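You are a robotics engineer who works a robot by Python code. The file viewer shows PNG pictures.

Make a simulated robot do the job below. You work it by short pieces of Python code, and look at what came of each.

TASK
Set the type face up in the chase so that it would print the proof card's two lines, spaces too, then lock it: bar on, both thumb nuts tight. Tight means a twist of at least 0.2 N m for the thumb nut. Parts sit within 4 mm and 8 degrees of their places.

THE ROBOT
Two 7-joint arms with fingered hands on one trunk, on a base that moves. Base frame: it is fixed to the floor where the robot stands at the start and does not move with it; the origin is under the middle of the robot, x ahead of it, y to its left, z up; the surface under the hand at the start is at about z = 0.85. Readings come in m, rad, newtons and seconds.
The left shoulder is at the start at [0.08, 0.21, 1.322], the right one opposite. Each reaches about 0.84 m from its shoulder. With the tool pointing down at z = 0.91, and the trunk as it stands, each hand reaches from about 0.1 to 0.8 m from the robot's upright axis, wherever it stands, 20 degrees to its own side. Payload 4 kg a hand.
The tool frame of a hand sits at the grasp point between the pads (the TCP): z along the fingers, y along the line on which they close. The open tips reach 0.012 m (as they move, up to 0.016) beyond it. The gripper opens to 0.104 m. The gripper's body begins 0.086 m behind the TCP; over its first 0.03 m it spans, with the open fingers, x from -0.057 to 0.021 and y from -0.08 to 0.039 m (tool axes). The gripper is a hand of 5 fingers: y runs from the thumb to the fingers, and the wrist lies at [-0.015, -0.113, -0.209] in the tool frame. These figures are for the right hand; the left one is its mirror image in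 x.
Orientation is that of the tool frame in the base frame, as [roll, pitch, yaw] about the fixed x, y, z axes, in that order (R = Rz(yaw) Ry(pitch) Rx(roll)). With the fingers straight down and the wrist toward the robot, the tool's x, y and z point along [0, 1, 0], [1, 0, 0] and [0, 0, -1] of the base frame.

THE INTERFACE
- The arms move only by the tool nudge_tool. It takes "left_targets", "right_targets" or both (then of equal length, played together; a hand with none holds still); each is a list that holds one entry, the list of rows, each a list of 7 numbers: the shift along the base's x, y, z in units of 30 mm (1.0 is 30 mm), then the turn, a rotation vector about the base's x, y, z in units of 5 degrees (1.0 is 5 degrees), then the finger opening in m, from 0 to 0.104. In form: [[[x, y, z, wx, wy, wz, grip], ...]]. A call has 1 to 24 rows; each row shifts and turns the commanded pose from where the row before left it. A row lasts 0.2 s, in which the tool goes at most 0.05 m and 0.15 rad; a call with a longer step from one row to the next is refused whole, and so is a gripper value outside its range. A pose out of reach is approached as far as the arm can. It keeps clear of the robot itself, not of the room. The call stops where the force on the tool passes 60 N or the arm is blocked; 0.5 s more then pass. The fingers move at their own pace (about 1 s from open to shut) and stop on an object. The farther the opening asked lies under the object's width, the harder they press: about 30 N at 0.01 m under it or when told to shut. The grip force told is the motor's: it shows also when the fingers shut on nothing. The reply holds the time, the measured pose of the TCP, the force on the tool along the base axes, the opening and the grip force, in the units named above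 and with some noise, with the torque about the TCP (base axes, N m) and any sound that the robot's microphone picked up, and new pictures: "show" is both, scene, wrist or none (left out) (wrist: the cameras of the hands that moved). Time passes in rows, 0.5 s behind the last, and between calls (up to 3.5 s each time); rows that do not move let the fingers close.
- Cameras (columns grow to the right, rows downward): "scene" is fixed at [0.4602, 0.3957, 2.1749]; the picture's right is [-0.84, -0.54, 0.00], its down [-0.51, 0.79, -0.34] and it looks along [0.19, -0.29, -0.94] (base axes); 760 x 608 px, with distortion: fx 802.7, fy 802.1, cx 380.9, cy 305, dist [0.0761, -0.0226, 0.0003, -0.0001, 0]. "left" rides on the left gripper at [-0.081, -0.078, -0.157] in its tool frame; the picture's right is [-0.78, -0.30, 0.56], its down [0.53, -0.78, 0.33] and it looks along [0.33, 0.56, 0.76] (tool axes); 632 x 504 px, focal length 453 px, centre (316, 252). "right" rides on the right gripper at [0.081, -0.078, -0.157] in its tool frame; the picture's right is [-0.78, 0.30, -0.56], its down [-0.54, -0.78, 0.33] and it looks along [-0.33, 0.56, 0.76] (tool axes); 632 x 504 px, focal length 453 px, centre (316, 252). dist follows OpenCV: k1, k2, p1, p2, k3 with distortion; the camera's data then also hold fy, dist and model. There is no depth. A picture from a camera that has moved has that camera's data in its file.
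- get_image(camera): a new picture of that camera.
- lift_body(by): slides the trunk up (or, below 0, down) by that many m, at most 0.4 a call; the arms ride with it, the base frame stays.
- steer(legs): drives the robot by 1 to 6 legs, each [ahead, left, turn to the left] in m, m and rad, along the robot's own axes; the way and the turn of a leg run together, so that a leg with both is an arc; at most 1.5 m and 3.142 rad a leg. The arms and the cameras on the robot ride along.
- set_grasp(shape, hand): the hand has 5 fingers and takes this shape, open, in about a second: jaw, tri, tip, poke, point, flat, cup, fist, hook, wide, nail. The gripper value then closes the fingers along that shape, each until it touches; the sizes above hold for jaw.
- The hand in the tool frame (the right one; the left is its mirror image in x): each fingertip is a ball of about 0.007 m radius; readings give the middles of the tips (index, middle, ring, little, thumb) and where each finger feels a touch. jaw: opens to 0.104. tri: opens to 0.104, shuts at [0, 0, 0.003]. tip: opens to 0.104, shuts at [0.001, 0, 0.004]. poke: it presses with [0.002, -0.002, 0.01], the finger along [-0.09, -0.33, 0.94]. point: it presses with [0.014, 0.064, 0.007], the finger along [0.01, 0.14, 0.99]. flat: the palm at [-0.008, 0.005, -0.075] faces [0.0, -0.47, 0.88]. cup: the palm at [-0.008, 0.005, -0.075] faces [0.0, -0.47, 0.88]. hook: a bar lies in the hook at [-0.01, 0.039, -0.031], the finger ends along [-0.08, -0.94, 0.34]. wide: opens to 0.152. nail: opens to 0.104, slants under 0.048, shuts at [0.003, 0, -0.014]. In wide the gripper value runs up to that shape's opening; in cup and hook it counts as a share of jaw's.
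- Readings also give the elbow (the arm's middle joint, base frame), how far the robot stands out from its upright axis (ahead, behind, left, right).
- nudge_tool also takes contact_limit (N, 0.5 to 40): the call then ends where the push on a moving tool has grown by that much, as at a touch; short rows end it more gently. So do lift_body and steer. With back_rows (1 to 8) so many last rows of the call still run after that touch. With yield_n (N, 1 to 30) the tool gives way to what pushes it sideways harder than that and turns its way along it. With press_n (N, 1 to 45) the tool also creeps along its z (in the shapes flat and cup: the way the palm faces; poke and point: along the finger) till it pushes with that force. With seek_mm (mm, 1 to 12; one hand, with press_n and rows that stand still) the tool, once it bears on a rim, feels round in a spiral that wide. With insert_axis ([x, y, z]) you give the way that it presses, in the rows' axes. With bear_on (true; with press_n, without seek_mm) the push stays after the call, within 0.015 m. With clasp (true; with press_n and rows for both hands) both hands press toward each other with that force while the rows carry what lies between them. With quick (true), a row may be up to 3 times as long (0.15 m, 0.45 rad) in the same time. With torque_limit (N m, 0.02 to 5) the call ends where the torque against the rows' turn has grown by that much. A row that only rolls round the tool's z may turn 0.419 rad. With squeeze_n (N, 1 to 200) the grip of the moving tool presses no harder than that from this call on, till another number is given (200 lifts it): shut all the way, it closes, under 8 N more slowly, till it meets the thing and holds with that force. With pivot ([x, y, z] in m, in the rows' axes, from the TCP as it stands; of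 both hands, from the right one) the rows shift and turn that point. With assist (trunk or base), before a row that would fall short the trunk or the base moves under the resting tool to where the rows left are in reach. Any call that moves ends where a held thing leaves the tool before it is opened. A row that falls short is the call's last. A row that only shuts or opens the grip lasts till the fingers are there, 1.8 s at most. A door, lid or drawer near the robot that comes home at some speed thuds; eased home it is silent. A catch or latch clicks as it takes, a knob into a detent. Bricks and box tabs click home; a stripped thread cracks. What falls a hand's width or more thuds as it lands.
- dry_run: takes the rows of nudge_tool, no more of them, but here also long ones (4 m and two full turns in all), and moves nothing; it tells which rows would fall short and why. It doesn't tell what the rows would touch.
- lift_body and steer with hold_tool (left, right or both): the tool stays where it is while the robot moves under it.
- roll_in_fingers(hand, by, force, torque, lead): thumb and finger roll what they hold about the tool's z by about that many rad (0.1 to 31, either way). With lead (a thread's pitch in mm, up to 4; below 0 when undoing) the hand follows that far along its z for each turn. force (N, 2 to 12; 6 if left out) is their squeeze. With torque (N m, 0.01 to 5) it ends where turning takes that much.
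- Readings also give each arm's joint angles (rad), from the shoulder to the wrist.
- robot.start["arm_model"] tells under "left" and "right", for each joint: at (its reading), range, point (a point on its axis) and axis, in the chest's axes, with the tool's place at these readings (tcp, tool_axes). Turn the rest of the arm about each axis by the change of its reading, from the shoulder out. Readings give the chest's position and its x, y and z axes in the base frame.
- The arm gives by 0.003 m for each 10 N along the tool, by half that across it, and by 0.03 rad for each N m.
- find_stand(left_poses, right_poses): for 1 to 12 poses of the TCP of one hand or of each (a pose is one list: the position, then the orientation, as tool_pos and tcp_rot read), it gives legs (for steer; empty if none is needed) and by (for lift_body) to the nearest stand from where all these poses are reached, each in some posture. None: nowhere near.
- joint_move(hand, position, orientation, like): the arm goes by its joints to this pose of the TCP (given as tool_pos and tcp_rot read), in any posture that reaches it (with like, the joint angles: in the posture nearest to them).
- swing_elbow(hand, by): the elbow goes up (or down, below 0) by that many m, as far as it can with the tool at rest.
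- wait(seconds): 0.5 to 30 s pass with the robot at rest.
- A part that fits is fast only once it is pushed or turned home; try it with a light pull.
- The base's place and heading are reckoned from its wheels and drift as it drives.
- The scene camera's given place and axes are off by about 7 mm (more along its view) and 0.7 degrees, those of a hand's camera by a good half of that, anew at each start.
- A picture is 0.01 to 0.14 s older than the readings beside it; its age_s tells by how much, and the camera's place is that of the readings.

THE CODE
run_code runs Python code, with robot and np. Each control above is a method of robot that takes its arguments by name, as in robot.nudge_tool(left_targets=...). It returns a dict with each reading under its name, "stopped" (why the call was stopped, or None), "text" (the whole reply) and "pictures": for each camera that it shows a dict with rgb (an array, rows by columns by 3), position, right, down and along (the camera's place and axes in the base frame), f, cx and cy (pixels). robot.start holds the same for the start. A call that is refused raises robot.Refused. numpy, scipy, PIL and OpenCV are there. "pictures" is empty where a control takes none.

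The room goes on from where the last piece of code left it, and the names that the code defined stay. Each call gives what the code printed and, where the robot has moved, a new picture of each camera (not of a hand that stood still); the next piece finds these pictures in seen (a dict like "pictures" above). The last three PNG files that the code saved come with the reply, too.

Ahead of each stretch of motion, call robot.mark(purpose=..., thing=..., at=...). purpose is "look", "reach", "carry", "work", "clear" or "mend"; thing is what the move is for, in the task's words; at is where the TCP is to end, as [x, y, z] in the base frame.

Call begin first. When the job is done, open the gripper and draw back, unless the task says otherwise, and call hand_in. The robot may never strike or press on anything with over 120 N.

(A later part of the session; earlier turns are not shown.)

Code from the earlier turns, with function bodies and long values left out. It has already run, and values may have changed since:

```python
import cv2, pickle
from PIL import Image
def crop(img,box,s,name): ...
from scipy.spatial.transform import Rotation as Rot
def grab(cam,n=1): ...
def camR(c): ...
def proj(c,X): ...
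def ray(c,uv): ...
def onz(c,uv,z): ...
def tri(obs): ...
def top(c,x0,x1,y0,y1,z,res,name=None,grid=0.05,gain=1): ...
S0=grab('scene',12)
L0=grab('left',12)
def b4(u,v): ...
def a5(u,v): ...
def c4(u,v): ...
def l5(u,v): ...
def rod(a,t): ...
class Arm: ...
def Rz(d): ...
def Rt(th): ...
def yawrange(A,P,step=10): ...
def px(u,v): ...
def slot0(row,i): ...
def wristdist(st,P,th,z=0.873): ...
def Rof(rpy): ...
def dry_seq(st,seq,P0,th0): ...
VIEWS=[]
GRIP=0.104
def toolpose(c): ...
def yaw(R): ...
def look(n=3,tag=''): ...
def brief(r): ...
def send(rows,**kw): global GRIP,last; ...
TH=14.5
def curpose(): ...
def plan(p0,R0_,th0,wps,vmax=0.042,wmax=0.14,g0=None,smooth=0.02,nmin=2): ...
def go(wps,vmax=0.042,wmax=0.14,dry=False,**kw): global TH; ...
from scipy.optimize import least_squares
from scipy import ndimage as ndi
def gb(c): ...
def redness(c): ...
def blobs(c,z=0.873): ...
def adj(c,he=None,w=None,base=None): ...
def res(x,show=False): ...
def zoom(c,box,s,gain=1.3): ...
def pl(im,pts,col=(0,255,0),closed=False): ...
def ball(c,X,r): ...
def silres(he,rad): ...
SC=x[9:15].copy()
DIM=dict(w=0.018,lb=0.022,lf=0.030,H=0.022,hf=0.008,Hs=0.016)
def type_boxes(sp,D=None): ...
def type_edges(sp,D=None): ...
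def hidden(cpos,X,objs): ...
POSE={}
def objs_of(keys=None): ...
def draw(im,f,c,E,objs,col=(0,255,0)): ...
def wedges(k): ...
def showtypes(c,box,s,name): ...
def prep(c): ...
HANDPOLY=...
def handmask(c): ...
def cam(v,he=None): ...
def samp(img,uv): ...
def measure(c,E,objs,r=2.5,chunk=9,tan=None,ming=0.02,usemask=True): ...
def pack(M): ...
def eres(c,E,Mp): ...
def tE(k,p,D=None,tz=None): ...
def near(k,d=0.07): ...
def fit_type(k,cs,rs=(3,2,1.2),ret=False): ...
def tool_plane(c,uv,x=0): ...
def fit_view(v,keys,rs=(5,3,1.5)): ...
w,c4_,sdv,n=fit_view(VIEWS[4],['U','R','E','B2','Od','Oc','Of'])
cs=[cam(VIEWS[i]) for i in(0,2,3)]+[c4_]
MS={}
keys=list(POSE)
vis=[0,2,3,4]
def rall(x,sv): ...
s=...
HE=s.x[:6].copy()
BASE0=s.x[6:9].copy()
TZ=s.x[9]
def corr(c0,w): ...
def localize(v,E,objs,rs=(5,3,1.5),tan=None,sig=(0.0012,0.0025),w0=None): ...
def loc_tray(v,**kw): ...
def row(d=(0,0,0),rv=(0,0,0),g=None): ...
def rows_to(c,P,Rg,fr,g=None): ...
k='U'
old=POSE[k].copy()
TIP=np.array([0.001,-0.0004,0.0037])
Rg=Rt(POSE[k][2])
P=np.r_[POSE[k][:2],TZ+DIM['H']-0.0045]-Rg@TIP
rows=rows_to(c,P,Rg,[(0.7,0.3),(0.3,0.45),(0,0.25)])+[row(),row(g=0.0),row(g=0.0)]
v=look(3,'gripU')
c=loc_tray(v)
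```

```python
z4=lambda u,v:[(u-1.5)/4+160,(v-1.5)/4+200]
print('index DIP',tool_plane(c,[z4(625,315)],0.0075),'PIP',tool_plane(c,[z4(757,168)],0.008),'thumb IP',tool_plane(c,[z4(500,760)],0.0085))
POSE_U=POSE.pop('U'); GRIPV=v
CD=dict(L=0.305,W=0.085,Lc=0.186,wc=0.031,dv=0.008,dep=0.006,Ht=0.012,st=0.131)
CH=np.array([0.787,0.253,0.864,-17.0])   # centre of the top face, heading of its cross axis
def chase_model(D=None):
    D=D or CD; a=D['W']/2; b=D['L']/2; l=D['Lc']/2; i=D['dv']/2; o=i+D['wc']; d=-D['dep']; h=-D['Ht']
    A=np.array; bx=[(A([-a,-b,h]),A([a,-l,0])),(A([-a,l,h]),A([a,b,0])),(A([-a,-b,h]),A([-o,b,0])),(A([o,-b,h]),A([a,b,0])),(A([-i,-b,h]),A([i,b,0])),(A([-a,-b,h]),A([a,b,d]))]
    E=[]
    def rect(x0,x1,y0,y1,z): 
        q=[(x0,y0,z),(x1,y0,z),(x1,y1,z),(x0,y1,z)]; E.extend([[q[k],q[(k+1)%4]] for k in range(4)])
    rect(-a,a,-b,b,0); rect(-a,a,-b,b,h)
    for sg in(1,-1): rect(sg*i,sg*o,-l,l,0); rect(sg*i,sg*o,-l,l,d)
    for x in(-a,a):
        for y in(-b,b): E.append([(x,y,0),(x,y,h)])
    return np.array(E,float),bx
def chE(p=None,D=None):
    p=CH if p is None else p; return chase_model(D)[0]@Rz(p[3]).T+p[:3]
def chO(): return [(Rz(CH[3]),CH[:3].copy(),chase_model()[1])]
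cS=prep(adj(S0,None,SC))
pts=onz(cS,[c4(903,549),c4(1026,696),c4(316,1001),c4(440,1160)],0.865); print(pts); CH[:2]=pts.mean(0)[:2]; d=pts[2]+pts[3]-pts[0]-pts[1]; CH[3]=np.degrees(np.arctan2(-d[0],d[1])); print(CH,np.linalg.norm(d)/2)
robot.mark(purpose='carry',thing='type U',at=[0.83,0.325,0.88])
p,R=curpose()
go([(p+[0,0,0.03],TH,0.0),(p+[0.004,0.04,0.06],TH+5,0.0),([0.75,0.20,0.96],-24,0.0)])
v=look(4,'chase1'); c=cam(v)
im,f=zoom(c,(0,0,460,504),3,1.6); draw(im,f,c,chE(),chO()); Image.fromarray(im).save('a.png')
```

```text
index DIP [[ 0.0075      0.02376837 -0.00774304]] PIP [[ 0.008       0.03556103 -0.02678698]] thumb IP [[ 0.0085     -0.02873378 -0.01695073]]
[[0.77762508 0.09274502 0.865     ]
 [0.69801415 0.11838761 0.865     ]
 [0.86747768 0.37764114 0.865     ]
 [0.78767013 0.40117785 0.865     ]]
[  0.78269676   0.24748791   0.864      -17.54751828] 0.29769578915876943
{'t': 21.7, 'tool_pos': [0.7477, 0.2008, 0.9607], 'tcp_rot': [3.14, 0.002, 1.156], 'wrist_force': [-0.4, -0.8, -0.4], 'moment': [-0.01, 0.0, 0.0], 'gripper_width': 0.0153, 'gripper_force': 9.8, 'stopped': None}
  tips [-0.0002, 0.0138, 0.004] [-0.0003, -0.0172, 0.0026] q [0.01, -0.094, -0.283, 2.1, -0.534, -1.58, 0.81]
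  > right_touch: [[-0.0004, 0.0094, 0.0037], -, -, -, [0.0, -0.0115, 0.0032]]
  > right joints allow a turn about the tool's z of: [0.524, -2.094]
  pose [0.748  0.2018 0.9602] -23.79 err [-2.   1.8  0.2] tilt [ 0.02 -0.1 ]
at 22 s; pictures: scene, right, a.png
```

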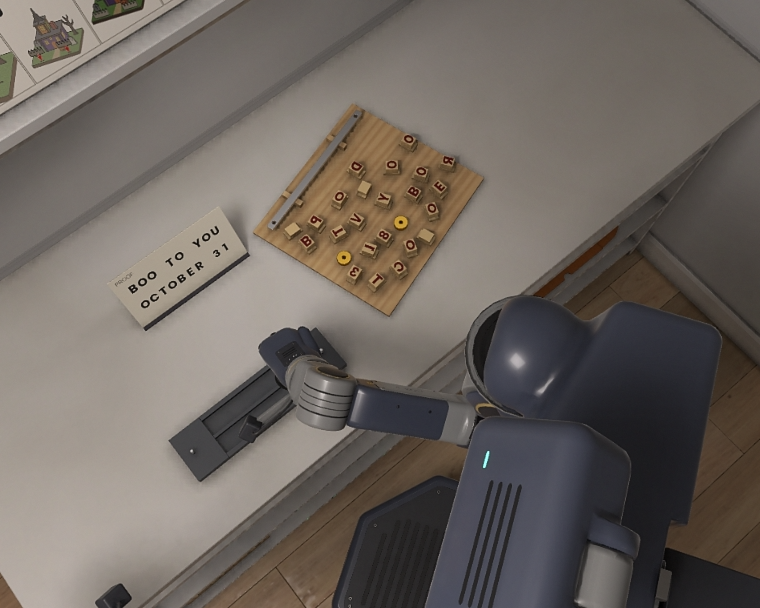

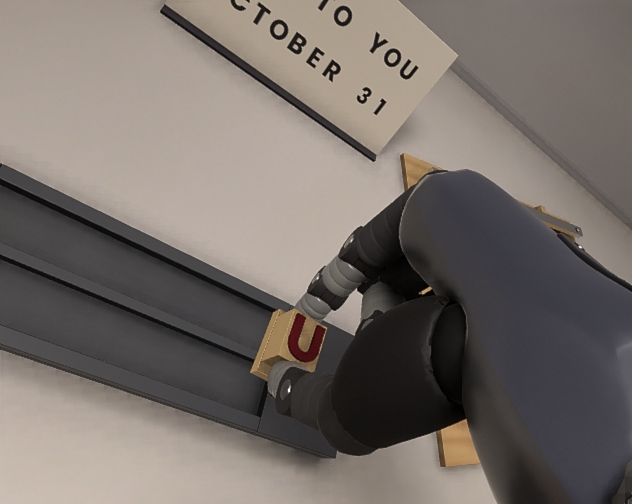

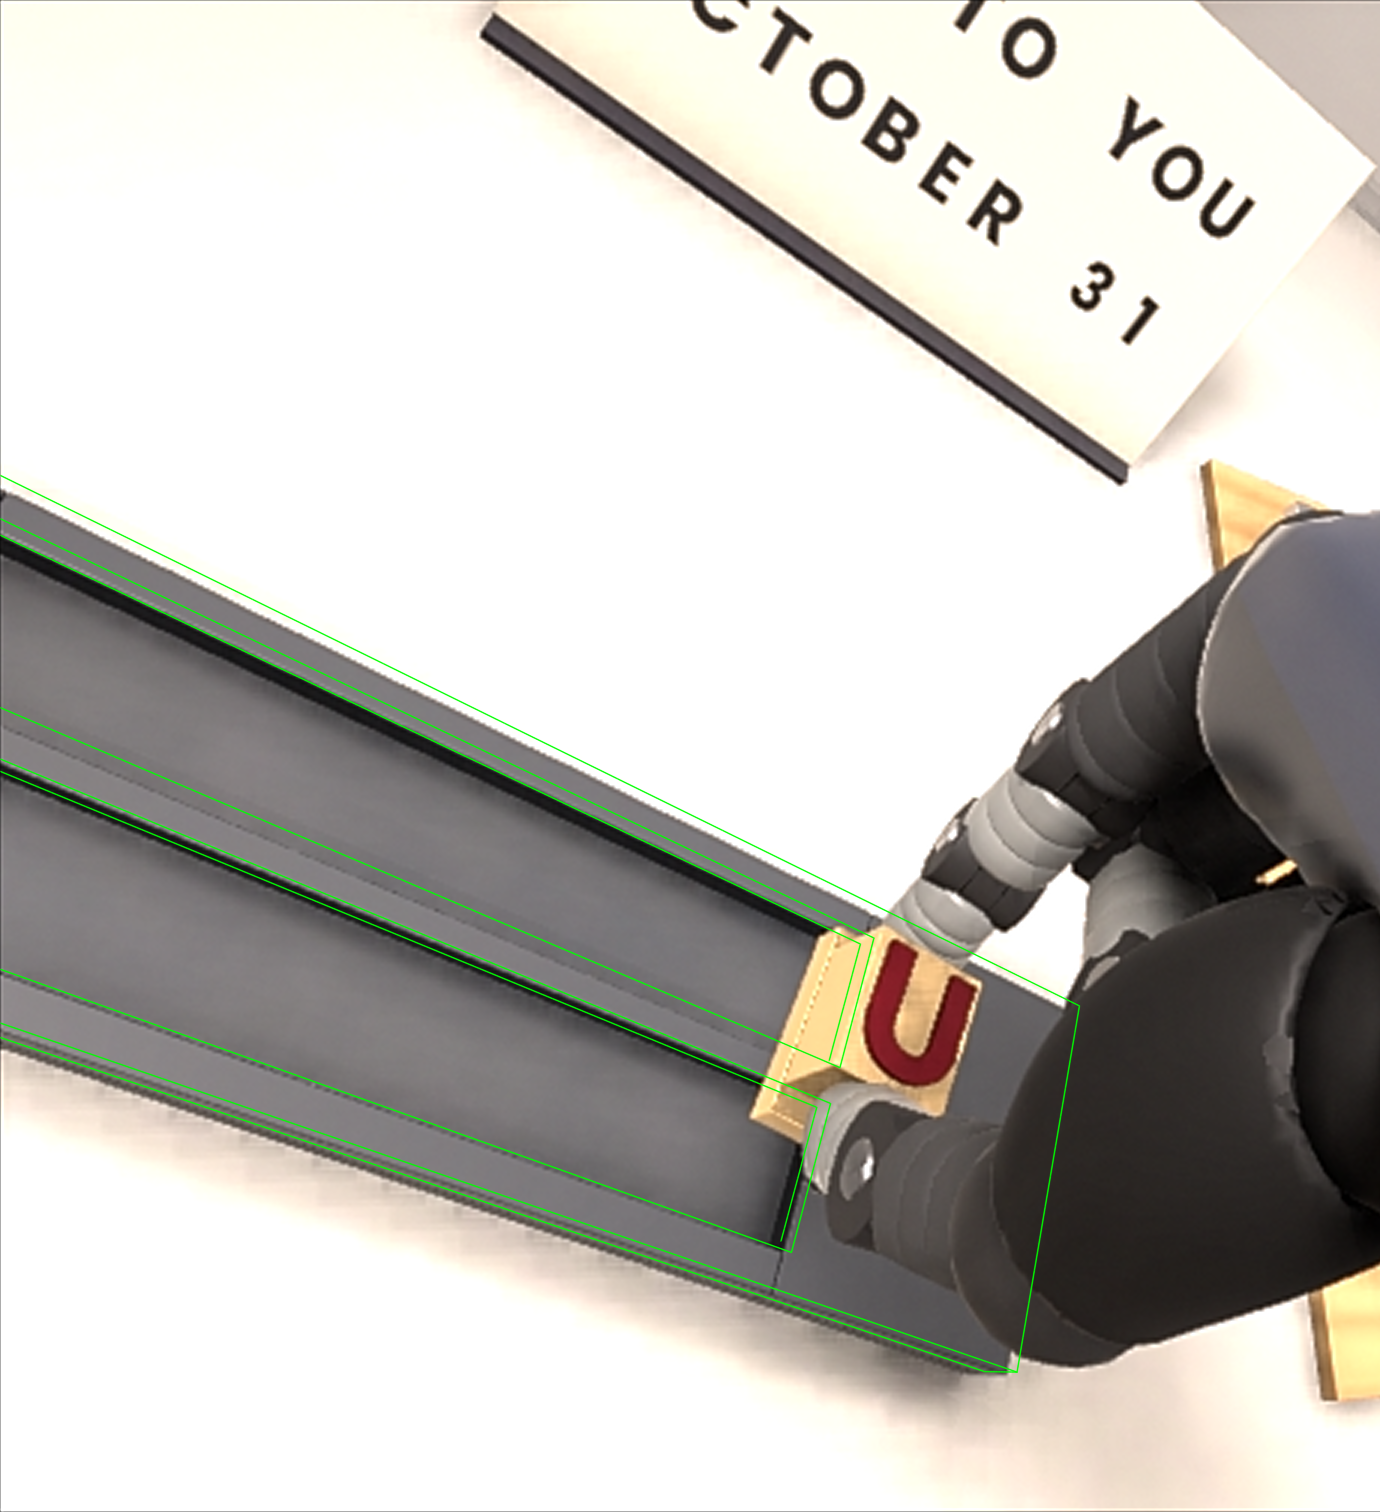

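```python
# pose of a held sort in the tool frame: (dx,dy,dz of top centre, rotvec about top centre)
RB=np.array([[0,1,0],[1,0,0],[0,0,-1.]])   # block axes -> tool axes
def heldT(h,sp):
    H=DIM['Hs'] if sp else DIM['H']; R=Rot.from_rotvec(h[3:]).as_matrix()@RB
    return R,h[:3]-R@np.array([0,0,H])
def held_world(c,h,sp):
    p,R=c['tool']; Rb,tb=heldT(h,sp); return R@Rb,p+R@tb
def heldE(c,h,sp):
    R,t=held_world(c,h,sp); return type_edges(sp)@R.T+t
def heldO(c,h,sp):
    R,t=held_world(c,h,sp); return [(R,t,type_boxes(sp))]
def tight(c):
    m=np.zeros((504,632),np.uint8); cv2.fillPoly(m,[HANDPOLY],1); p,R=c['tool']; tt=proj(c,p+R@c['tips'][4]); ti=proj(c,p+R@c['tips'][0]); I=lambda a:(int(round(a[0])),int(round(a[1])))
    cv2.circle(m,I(tt),20,1,-1); cv2.line(m,I(tt+[14,20]),(350,425),1,46); cv2.circle(m,I(ti+[4,-6]),13,1,-1)
    d=dict(c); d['hm']=m; return d
def fit_held(c,sp,h0,rs=(4,2.5,1.5),sig=(0.002,0.002,0.0006,0.05,0.08,0.06),extra=[]):
    h=np.array(h0,float); c=tight(c)
    for r in rs:
        M=pack(measure(c,heldE(c,h,sp),heldO(c,h,sp)+extra,r,chunk=7,tan=0.22,ming=0.03))
        s=least_squares(lambda x:np.r_[eres(c,heldE(c,x,sp),M)/0.35,(x-h0)/np.array(sig)],h,x_scale=[1e-3]*3+[0.05]*3,loss='cauchy',f_scale=r/1.4); h=s.x
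    sd=np.sqrt(np.diag(np.linalg.inv(s.jac.T@s.jac)))
    print('  held',(h[:3]*1000).round(1),np.degrees(h[3:]).round(1),'sd',(sd[:3]*1000).round(1),np.degrees(sd[3:]).round(1),'n',len(M[0]),'mad',round(np.median(np.abs(s.fun[:-6]))*0.35,2)); return h
H0=np.array([0.0,-0.0012,-0.001,0,0,0])
vC=v; c=cam(vC); hU=fit_held(c,False,H0)
im,f=zoom(c,(235,285,345,405),9,1.5); draw(im,f,c,heldE(c,hU,False),heldO(c,hU,False)); Image.fromarray(im).save('b.png')
# chase
CD.update(L=0.298,W=0.084,Lc=0.184); CH[:3]+=[-0.002,0.001,0]
cL=prep(adj(L0,None,None,BASE0)); mL=np.zeros((504,632),np.uint8); cv2.fillPoly(mL,[np.array([(0,150),(200,165),(305,205),(310,260),(400,504),(0,504)],np.int32)],1); cL['hm']=mL
CV={'S':[cS,np.zeros(6),(0.004,0.003),[]],'L':[cL,np.zeros(6),(0.005,0.008),[]],1:[cam(VIEWS[1]),np.zeros(6),(0.0008,0.0015),[]],2:[cam(VIEWS[2]),np.zeros(6),(0.0008,0.0015),[]],vC['i']:[c,np.zeros(6),(0.0008,0.0015),heldO(c,hU,False)]}
# coarse left camera from clicked corners
a,b=CD['W']/2,CD['L']/2; Xc=np.array([[a,-b,0],[-a,-b,0],[a,b,0],[a,-.092,0],[-a,-.092,0],[a,.092,0]])@Rz(CH[3]).T+CH[:3]; uvL=np.array([l5(1171,126),l5(1255,452),l5(70,653),l5(908,260),l5(958,568),l5(238,577)])
CV['L'][1]=least_squares(lambda w:np.r_[(proj(adj(cL,None,w),Xc)-uvL).ravel(),w/0.006],np.zeros(6),x_scale=1e-3).x; print(CV['L'][1].round(4))
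def withw(c,w): d=dict(c); d.update(adj(c,None,w)); return d
def fit_chase(rs,free=('L','W','Lc','wc','dv','dep','Ht')):
    global CH
    for r in rs:
        Ms={}
        for k,(c,w,sg,ex) in CV.items():
            M=measure(withw(c,w),chE(),chO()+ex,r if k not in('S','L') else min(r,2),chunk=14,ming=0.04)
            if len(M)>3: Ms[k]=pack(M)
        ks=list(Ms); nf=len(free); d0=np.array([CD[k] for k in free])
        def f(x):
            D=dict(CD); D.update(zip(free,x[4:4+nf])); E=chE(x[:4],D); ws=x[4+nf:].reshape(-1,6)
            return np.concatenate([np.r_[eres(adj(CV[k][0],None,w),E,Ms[k])/0.4,w[:3]/CV[k][2][0],w[3:]/CV[k][2][1]] for k,w in zip(ks,ws)]+[(x[4:4+nf]-d0)/0.003])
        s=least_squares(f,np.r_[CH,d0,np.ravel([CV[k][1] for k in ks])],x_scale=np.r_[1e-3,1e-3,1e-3,0.3,[1e-3]*(nf+6*len(ks))],loss='cauchy',f_scale=r/1.6,max_nfev=25)
        CH=s.x[:4].copy(); CD.update(zip(free,s.x[4:4+nf]))
        for k,w in zip(ks,s.x[4+nf:].reshape(-1,6)): CV[k][1]=w
        print(r,CH.round(4),{k:round(float(x)*1000,2) for k,x in CD.items()},round(np.median(np.abs(s.fun))*0.4,2))
    print({k:CV[k][1].round(4).tolist() for k in ks})
fit_chase((4,3,2,1.5))
c=withw(*CV[vC['i']][:2]); im,f=zoom(c,(0,140,400,480),4,1.6); draw(im,f,c,chE(),chO()); Image.fromarray(im).save('a.png')
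c=withw(*CV['L'][:2]); im,f=zoom(c,(220,60,490,230),6,1.6); draw(im,f,c,chE(),chO()); Image.fromarray(im).save('c.png')
```

```text
held [-0.2 -1.2 -1.2] [ 1.1  0.4 -0.7] sd [0.2 0.2 0.4] [0.5 0.4 0.3] n 38 mad 0.11
[-0.0036  0.0005 -0.0034 -0.0008 -0.0012 -0.0027]
4 [  0.7818   0.2486   0.865  -17.5515] {'L': 300.29, 'W': 84.64, 'Lc': 183.53, 'wc': 30.98, 'dv': 6.11, 'dep': 6.16, 'Ht': 11.96, 'st': 131.0} 0.24
3 [  0.7824   0.2489   0.8655 -17.5366] {'L': 300.49, 'W': 84.14, 'Lc': 183.47, 'wc': 31.05, 'dv': 5.68, 'dep': 6.58, 'Ht': 12.16, 'st': 131.0} 0.13
2 [  0.7826   0.2491   0.8668 -17.5432] {'L': 300.36, 'W': 83.76, 'Lc': 183.44, 'wc': 30.94, 'dv': 5.61, 'dep': 6.68, 'Ht': 12.26, 'st': 131.0} 0.1
1.5 [  0.7826   0.2491   0.8674 -17.5449] {'L': 300.07, 'W': 83.69, 'Lc': 183.29, 'wc': 30.92, 'dv': 5.59, 'dep': 6.74, 'Ht': 12.26, 'st': 131.0} 0.09
{'S': [-0.0005, 0.0006, 0.0009, 0.0003, -0.0004, -0.0007], 'L': [-0.0011, -0.0007, -0.001, -0.0005, -0.0008, 0.0019], 1: [0.0001, 0.0007, -0.0003, 0.0004, -0.0007, 0.0003], 2: [-0.0004, -0.0, -0.0001, -0.0002, 0.0004, -0.0001], 6: [0.002, -0.0005, 0.0015, -0.0003, 0.0003, 0.0]}
at 22 s; pictures: b.png, a.png, c.png
```

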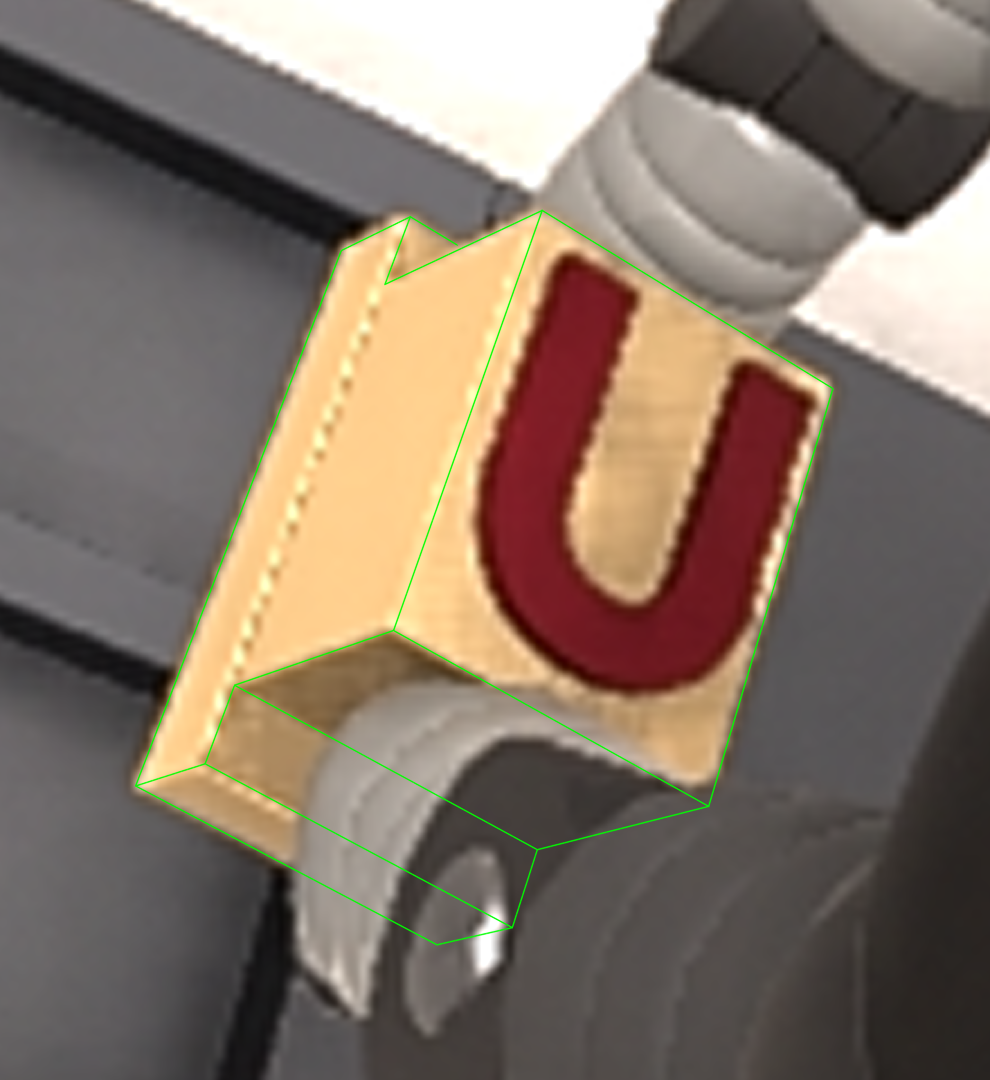

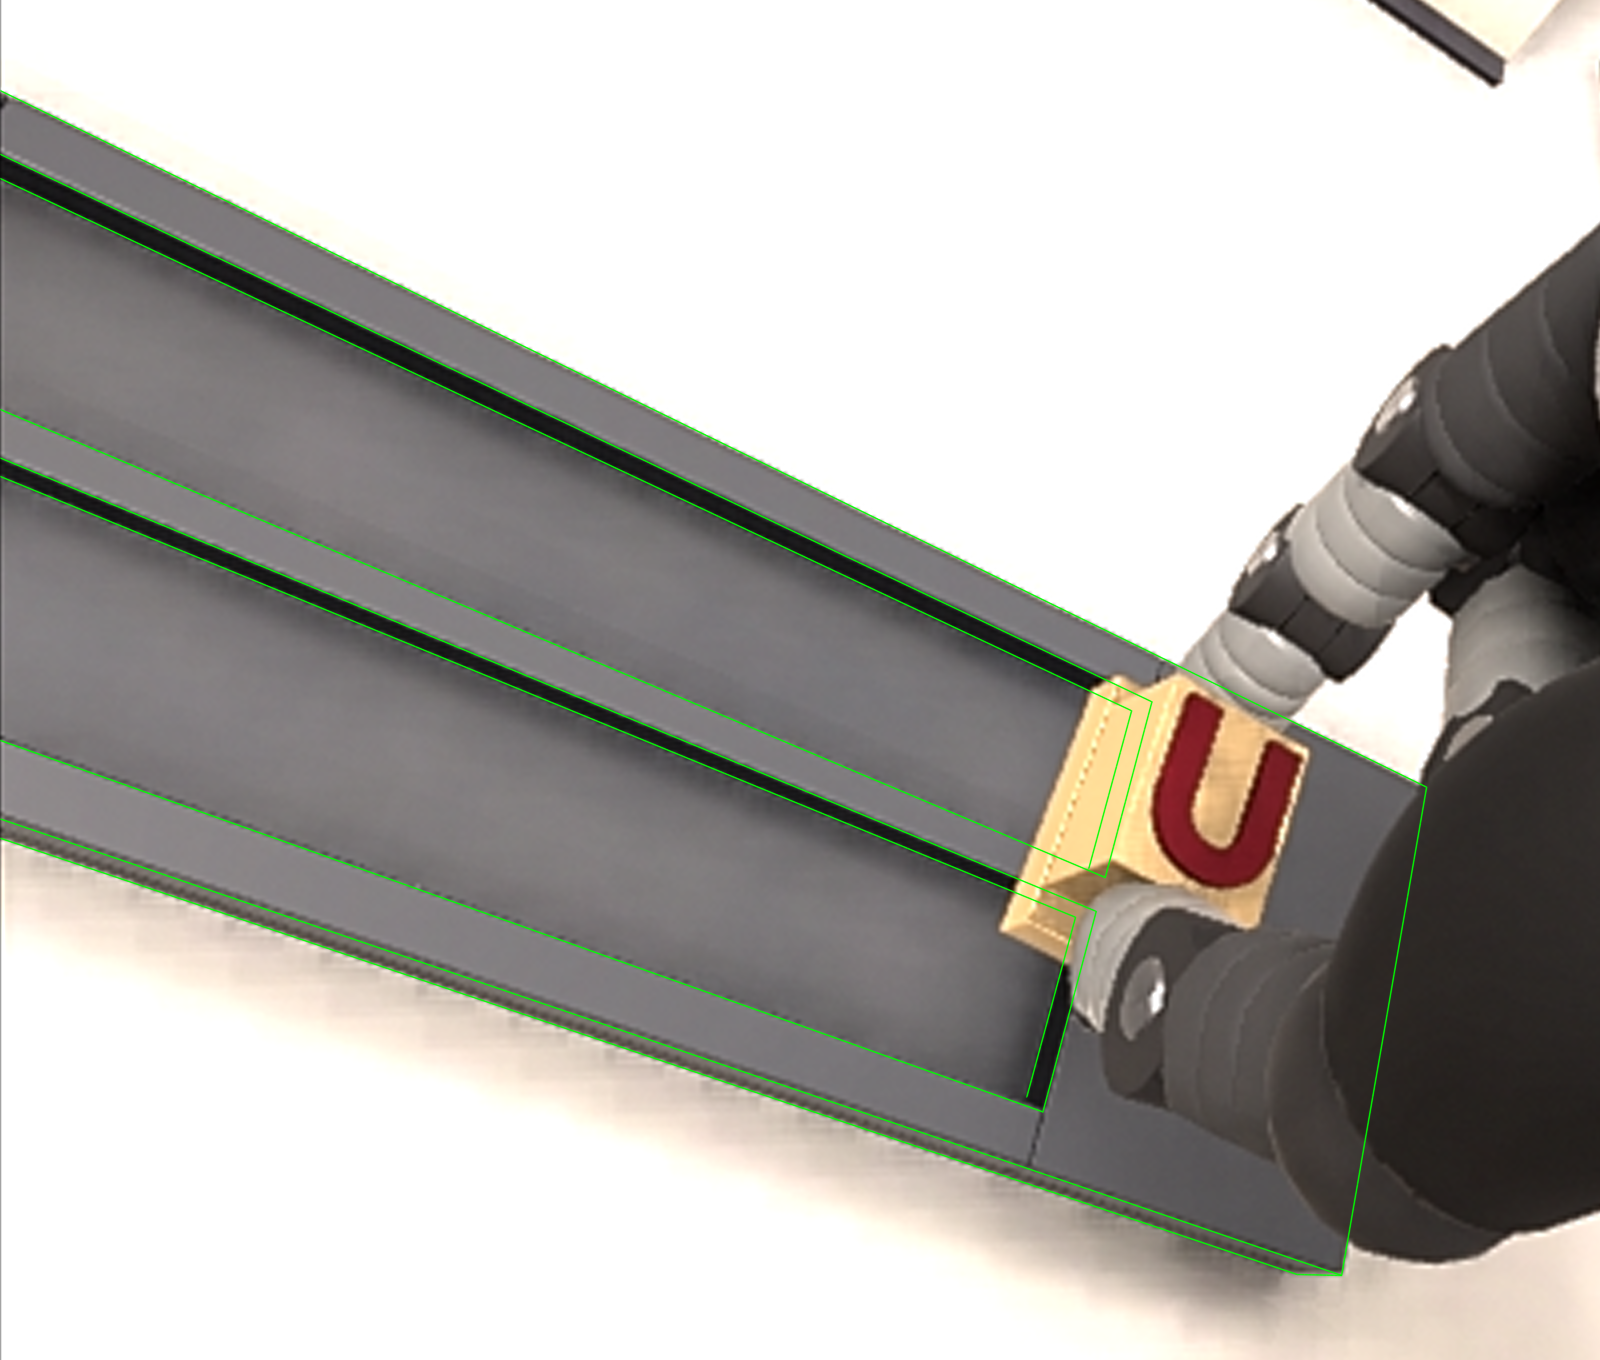

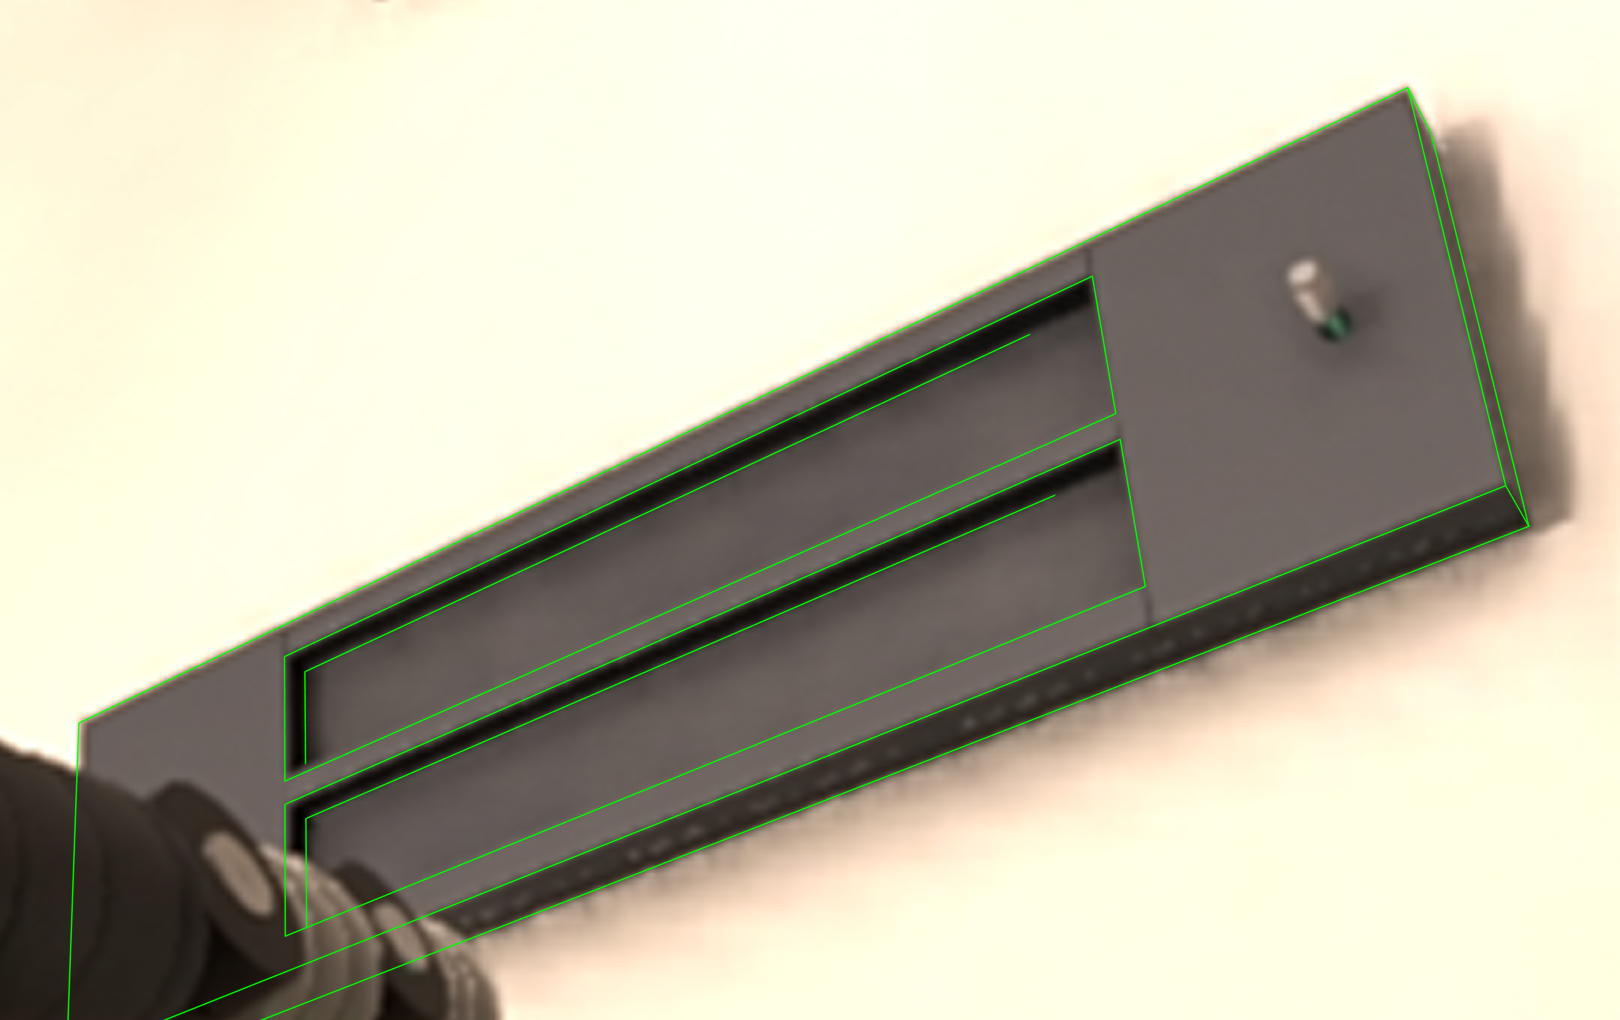

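```python
CD.update(dv=0.006,wc=0.031)
def ch2w(x,y,z=0): return Rz(CH[3])@np.array([x,y,z])+CH[:3]
def w2ch(X): return Rz(-CH[3])@(np.asarray(X)-CH[:3])
ROWX={0:0.0185,1:-0.0185}
def tool_for(h,sp,X,ph):
    """tool pose that puts the held block's foot centre at X, upright, heading ph"""
    Rb,tb=heldT(h,sp); R=Rz(ph)@Rb.T; return X-R@tb,R
def rel(c,h,sp):
    R,t=held_world(c,h,sp); Rr=Rz(-CH[3])@R; fl=np.sign(Rr[0,0]); rv=np.degrees(Rot.from_matrix(Rr@Rz(0 if fl>0 else 180)).as_rotvec()); X=w2ch(t)
    print('  foot in chase mm',(X*1000).round(2),'rot',rv.round(1)); return X,rv
P,Rg=tool_for(hU,False,ch2w(ROWX[0],0.092-0.009-0.001,0.005),CH[3]); print(P,yaw(Rg))
go([(P+[-0.01,-0.015,0.02],yaw(Rg),0.0),(P,yaw(Rg),0.0)],vmax=0.03)
v=look(4,'hover9'); c=cam(v); hU=fit_held(c,False,hU)
CV[v['i']]=[c,np.zeros(6),(0.0008,0.0015),heldO(c,hU,False)]
fit_chase((5,3,2,1.5,1.2))
c=corr(c,CV[v['i']][1]); rel(c,hU,False)
im,f=zoom(c,(60,200,400,504),4,1.6); draw(im,f,c,chE(),chO()+heldO(c,hU,False)); Image.fromarray(im).save('a.png')
```

```text
[0.82622322 0.32145328 0.89294374] -18.26260196234193
{'t': 23.6, 'tool_pos': [0.8272, 0.3206, 0.8939], 'tcp_rot': [3.137, 0.002, 1.248], 'wrist_force': [0.9, 0.1, 0.4], 'moment': [-0.01, 0.03, 0.04], 'gripper_width': 0.0153, 'gripper_force': 10.4, 'stopped': None}
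  tips [-0.0002, 0.0138, 0.004] [-0.0003, -0.0172, 0.0026] q [-0.138, 0.25, -0.389, 1.532, -0.483, -1.456, 1.086]
  > right_touch: [[-0.0001, 0.0099, 0.004], -, -, -, [0.0004, -0.0119, 0.0032]]
  > right joints allow a turn about the tool's z of: [2.269, -4.014]
  pose [0.8271 0.323  0.8926] -18.41 err [ 0.9  1.5 -0.4] tilt [ 0.19 -0.06]
  held [ 0.4 -1.5 -1.7] [ 0.6 -0.8 -1.3] sd [0.3 0.3 0.6] [0.5 0.3 0.3] n 38 mad 0.12
5 [  0.7825   0.2493   0.8648 -17.5353] {'L': 300.15, 'W': 83.99, 'Lc': 184.05, 'wc': 31.09, 'dv': 5.61, 'dep': 6.53, 'Ht': 12.0, 'st': 131.0} 0.18
3 [  0.7829   0.2492   0.8651 -17.5512] {'L': 300.05, 'W': 83.89, 'Lc': 184.1, 'wc': 31.03, 'dv': 5.58, 'dep': 6.66, 'Ht': 12.28, 'st': 131.0} 0.12
2 [  0.7831   0.2491   0.8652 -17.5623] {'L': 300.03, 'W': 83.86, 'Lc': 184.07, 'wc': 31.02, 'dv': 5.57, 'dep': 6.76, 'Ht': 12.39, 'st': 131.0} 0.09
1.5 [  0.7832   0.2491   0.8652 -17.5563] {'L': 300.08, 'W': 83.88, 'Lc': 184.1, 'wc': 31.03, 'dv': 5.57, 'dep': 6.83, 'Ht': 12.44, 'st': 131.0} 0.08
1.2 [  0.7833   0.2491   0.8652 -17.5544] {'L': 300.13, 'W': 83.88, 'Lc': 184.16, 'wc': 31.03, 'dv': 5.56, 'dep': 6.87, 'Ht': 12.48, 'st': 131.0} 0.08
{'S': [-0.0005, 0.0008, 0.0005, 0.0004, -0.0006, -0.0008], 'L': [-0.0008, -0.001, 0.0008, 0.0015, 0.0039, 0.0022], 1: [0.0004, 0.0007, -0.0001, 0.0004, -0.0009, 0.0003], 2: [-0.0003, 0.0, -0.0001, 0.0, 0.0003, -0.0001], 6: [0.0028, -0.0005, 0.0001, 0.0, 0.0017, -0.0001], 7: [-0.0001, -0.0, 0.0001, -0.0003, -0.0, 0.0001]}
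  foot in chase mm [17.71 83.6   7.5 ] rot [-0.8  0.4  0.4]
at 24 s; pictures: scene, right, a.png
```

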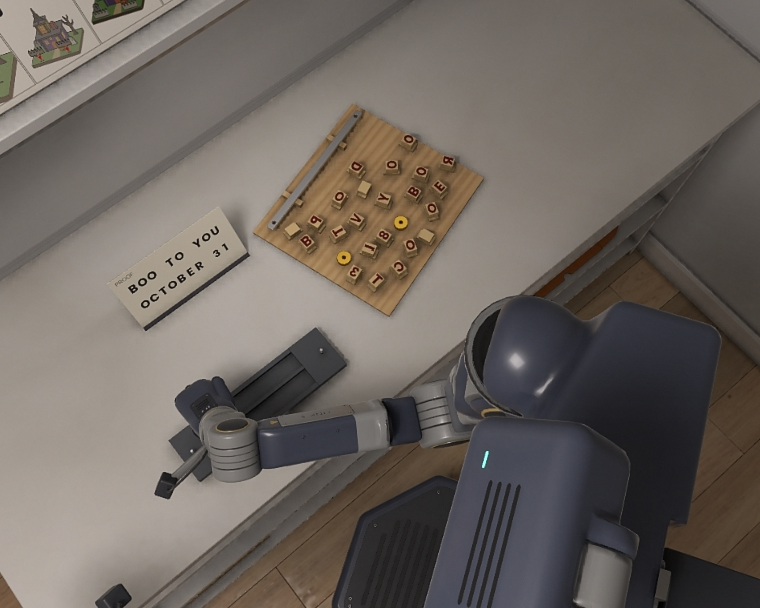

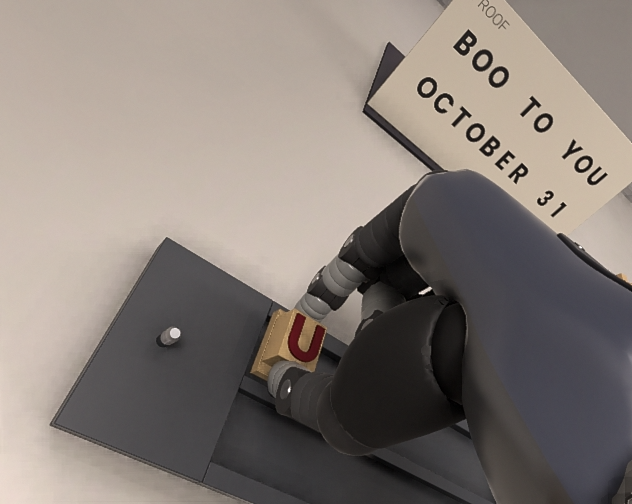

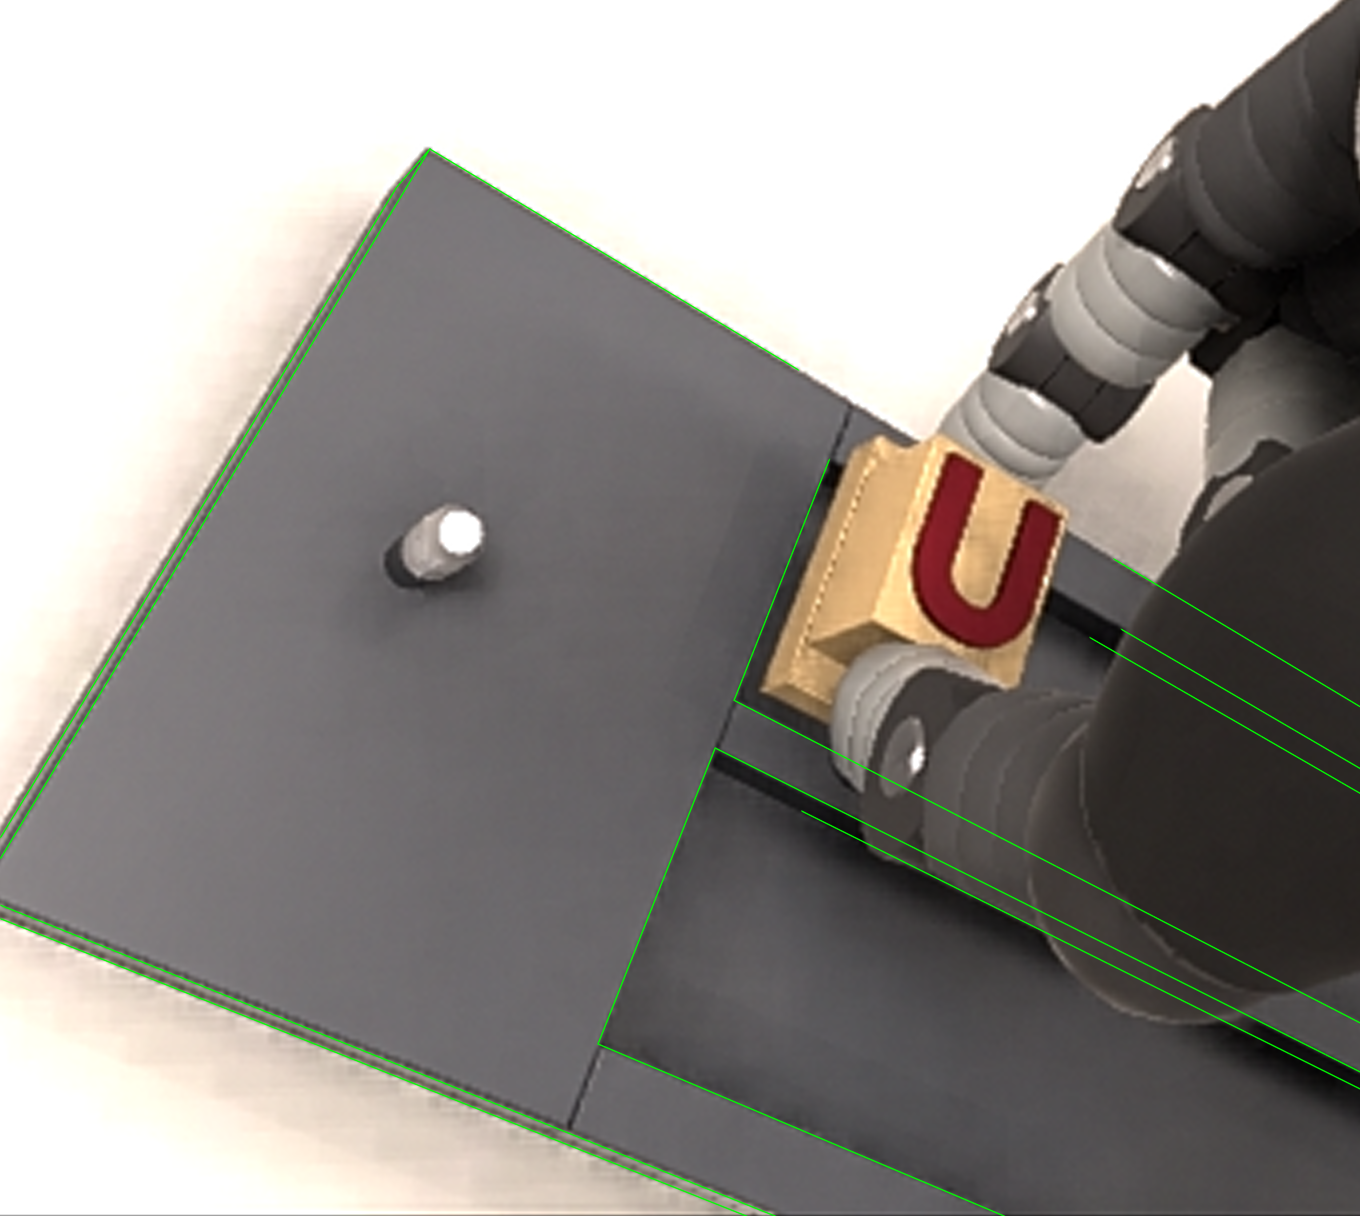

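```python
def prep(c):
    if 'lin' not in c:
        f=c['fl']; c['lin']=True; c['lum']=(f[...,0]*0.4+f[...,1]*0.45+f[...,2]*0.15+25).astype(np.float32); g=gb(c)
        c['redm']=cv2.GaussianBlur(((g>0.25)&(f[...,0]>f[...,2]*1.25)).astype(np.float32),(0,0),0.7)
        c['tan']=((f[...,0]-f[...,2])/(f[...,0]+10)).astype(np.float32)
    return c
def measure(c,E,objs,r=2.5,chunk=9,tan=None,ming=0.02,usemask=True):
    out=[]; offs=np.arange(-r-1,r+1.01,0.25); H,W=c['lum'].shape
    for ei,(a,b) in enumerate(E):
        if min((a-c['position'])@c['along'],(b-c['position'])@c['along'])<0.03: continue
        pa,pb=proj(c,np.array([a,b])); L=np.linalg.norm(pb-pa)
        if L<7 or L>3000: continue
        n=int(L); t=np.linspace(1.5/L,1-1.5/L,n); X=a+(b-a)*t[:,None]; uv=proj(c,X)
        ok=(uv[:,0]>r+2)&(uv[:,0]<W-r-3)&(uv[:,1]>r+2)&(uv[:,1]<H-r-3)
        if ok.sum()<4: continue
        if usemask and 'hm' in c: ok&=samp(c['hm'],uv[None])[0]==0
        if ok.sum()<4: continue
        ok&=~hidden(c['position'],X,objs)
        ok=ndi.binary_erosion(ok,iterations=1,border_value=1); idx=np.nonzero(ok)[0]
        if len(idx)<4: continue
        nr=np.array([-(pb-pa)[1],(pb-pa)[0]])/L
        for ch in np.array_split(idx,max(1,len(idx)//chunk)):
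            G=uv[ch][:,None]+offs[None,:,None]*nr; pr=samp(c['lum'],G); rm=samp(c['redm'],G)
            g=(pr[:,4:]-pr[:,:-4])/pr.mean(); wr=(np.maximum(rm[:,4:],rm[:,:-4])<0.08)*1.0
            g=np.abs((g*wr).sum(0)/np.maximum(wr.sum(0),2)); o=offs[2:-2]; full=wr.mean(0)>0.4
            pk=[i for i in range(1,len(o)-1) if g[i]>=g[i-1] and g[i]>g[i+1] and abs(o[i])<=r and g[i]>ming and full[i-1] and full[i+1]]
            if not pk: continue
            i=max(pk,key=lambda i:np.sqrt(g[i])*np.exp(-o[i]**2/(2*(0.6*r)**2)))
            d=o[i]+0.25*0.5*(g[i-1]-g[i+1])/(g[i-1]-2*g[i]+g[i+1])
            if tan is not None:
                tn=samp(c['tan'],G).mean(0)
                if max(tn[:i+1].max(),tn[i+3:].max())<tan: continue
            tm=t[ch].mean(); out.append((ei,tm,proj(c,a+(b-a)*tm)+d*nr,nr,min(1,g[i]/0.15)*np.sqrt(len(ch)/9)))
    return out
for k in CV:
    if k in('S','L'): CV[k][0].pop('lin',None); prep(CV[k][0])
    else: CV[k][0]=cam(VIEWS[k])
fit_chase((1.5,1.2))
# type sizes from the close tray views
cs=[loc_tray(VIEWS[i],rs=(4,2,1.5)) for i in(2,3,4,5)]
keys=list(POSE); MS={k:[(j,pack(M)) for j,c in enumerate(cs) for M in[measure(c,wedges(k),objs_of(near(k)),1.5,tan=0.25)] if len(M)>=5] for k in keys}
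dk=['lb','lf','H','hf','Hs','w']
def rall(x):
    D=dict(DIM); D.update(zip(dk,x[:6])); W=x[6:30].reshape(-1,6); P=x[30:].reshape(-1,3); cc=[adj(c,None,w) for c,w in zip(cs,W)]
    return np.r_[np.concatenate([eres(cc[j],tE(k,P[i],D),M)/0.3 for i,k in enumerate(keys) for j,M in MS[k]]),x[6:30]/0.001,(P-P0_).ravel()/np.tile([0.001,0.001,3],len(keys))]
P0_=np.array([POSE[k] for k in keys])
s=least_squares(rall,np.r_[[DIM[k] for k in dk],np.zeros(24),P0_.ravel()],x_scale=np.r_[[1e-3]*30,[1e-3,1e-3,3]*len(keys)],loss='cauchy',f_scale=1,max_nfev=12)
print(dict(zip(dk,(s.x[:6]*1000).round(2))))
for i in(5,6,7): fit_held(cam(VIEWS[i]),False,H0,sig=(0.002,0.002,0.002,0.05,0.08,0.06))
```

```text
1.5 [  0.7833   0.2491   0.8651 -17.5536] {'L': 300.16, 'W': 83.95, 'Lc': 184.16, 'wc': 31.12, 'dv': 5.51, 'dep': 7.11, 'Ht': 12.89, 'st': 131.0} 0.08
1.2 [  0.7834   0.2491   0.865  -17.5506] {'L': 300.23, 'W': 83.97, 'Lc': 184.23, 'wc': 31.13, 'dv': 5.5, 'dep': 7.16, 'Ht': 12.97, 'st': 131.0} 0.08
{'S': [-0.0006, 0.0008, 0.0002, 0.0004, -0.0007, -0.0007], 'L': [-0.0005, -0.0007, -0.0002, 0.0006, 0.0036, 0.0019], 1: [0.0004, 0.0005, -0.0001, 0.0004, -0.0008, 0.0003], 2: [-0.0003, -0.0, -0.0001, 0.0002, 0.0002, -0.0], 6: [0.0032, -0.0003, 0.0002, 0.0003, 0.0031, -0.0002], 7: [-0.0001, -0.0, -0.0, 0.0, 0.0, 0.0001]}
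  loc n 235 mad 0.1 dtool [-0.1  0.7 -0.8] drot [ 0.01  0.02 -0.01]
  loc n 304 mad 0.12 dtool [-0.6  0.3 -0.1] drot [-0.01  0.08  0.02]
  loc n 274 mad 0.21 dtool [ 0.8 -1.3  1.1] drot [ 1.15  0.03 -0.13]
  loc n 307 mad 0.15 dtool [-0.3 -1.2  0.3] drot [ 0.   -0.09  0.06]
{'lb': np.float64(21.91), 'lf': np.float64(29.97), 'H': np.float64(21.75), 'hf': np.float64(6.36), 'Hs': np.float64(15.85), 'w': np.float64(17.94)}
  held [ 0.  -1.5 -1.3] [ 0.5 -0.8 -0.6] sd [0.3 0.4 0.7] [0.7 0.3 0.4] n 36 mad 0.08
  held [-0.2 -1.2 -1.2] [ 1.2  0.3 -0.7] sd [0.3 0.2 0.5] [0.5 0.4 0.3] n 37 mad 0.1
  held [ 0.4 -1.5 -1.7] [ 0.7 -1.  -1.2] sd [0.3 0.3 0.6] [0.6 0.3 0.3] n 37 mad 0.09
at 24 s; pictures: none, as the robot has not moved
```

```python
DIM.update(H=0.0218,Hs=0.0158,hf=0.0067); CD.update(L=0.3002,W=0.084,Lc=0.1842,wc=0.0311,dv=0.0055,dep=0.007,Ht=0.013)
ROWX={0:0.0183,1:-0.0183}; SET={}
def setE(k): p=SET[k]; return type_edges(k.startswith('sp'))@Rz(CH[3]+p[2]).T+ch2w(p[0],p[1],-CD['dep'])
def setO(): return [(Rz(CH[3]+p[2]),ch2w(p[0],p[1],-CD['dep']),type_boxes(k.startswith('sp'))) for k,p in SET.items()]
WCH=np.zeros(6)
def loc_chase(v,h=None,sp=False,rs=(5,3,1.5,1.2),w0=None):
    c0=cam(v); ex=heldO(c0,h,sp) if h is not None else []
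    E=np.concatenate([chE()]+[setE(k) for k in SET])
    return localize(v,E,chO()+setO()+ex,rs=rs,sig=(0.0015,0.002),w0=w0)
def showch(c,h=None,sp=False,box=(120,220,400,480),s=4,name='a.png'):
    im,f=zoom(c,box,s,1.5); ob=chO()+setO()+(heldO(c,h,sp) if h is not None else [])
    draw(im,f,c,chE(),ob)
    for k in SET: draw(im,f,c,setE(k),ob,(0,255,255))
    if h is not None: draw(im,f,c,heldE(c,h,sp),ob,(255,0,255))
    Image.fromarray(im).save(name)
c=loc_chase(VIEWS[7],hU); hU=fit_held(c,False,np.array([0,-0.0013,-0.0013,0.01,0,-0.015]),sig=(0.002,0.002,0.0004,0.05,0.08,0.06)); rel(c,hU,False)
P,Rg=tool_for(hU,False,ch2w(ROWX[0],0.0921-0.009-0.001,0.002),CH[3])
send(rows_to(c,P,Rg,[(1,0.6),(0,0.4)]))
v=look(3,'rim9'); c=loc_chase(v,hU); hU=fit_held(c,False,hU,sig=(0.002,0.002,0.0004,0.05,0.08,0.06)); rel(c,hU,False); showch(c,hU)
```

```text
loc n 130 mad 0.08 dtool [-0.3 -0.5 -0. ] drot [-0.05 -0.01  0.01]
  held [ 0.3 -1.4 -1.5] [ 0.5 -1.  -1.2] sd [0.2 0.2 0.4] [0.6 0.3 0.3] n 37 mad 0.09
  foot in chase mm [17.81 82.96  7.27] rot [-1.1  0.2  0.4]
{'t': 24.3, 'tool_pos': [0.8275, 0.3189, 0.8879], 'tcp_rot': [3.142, -0.017, 1.24], 'wrist_force': [0.2, 0.0, 0.5], 'moment': [0.03, -0.02, 0.02], 'gripper_width': 0.0153, 'gripper_force': 9.5, 'stopped': None}
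  tips [-0.0002, 0.0138, 0.004] [-0.0003, -0.0172, 0.0026] q [-0.129, 0.234, -0.382, 1.527, -0.48, -1.426, 1.1]
  > right_touch: [[0.0002, 0.0103, 0.0039], -, -, -, [-0.0003, -0.0123, 0.0033]]
  > right joints allow a turn about the tool's z of: [2.269, -4.014]
  loc n 120 mad 0.09 dtool [-0.4 -0.6 -5.2] drot [ 2.98 -0.03  0.06]
  held [ 0.3 -1.5 -1.5] [ 0.3 -0.9 -1.2] sd [0.2 0.2 0.4] [0.6 0.3 0.3] n 37 mad 0.14
  foot in chase mm [19.76 81.4  -2.88] rot [ 3.   1.1 -0.3]
at 24 s; pictures: scene, right, a.png
```

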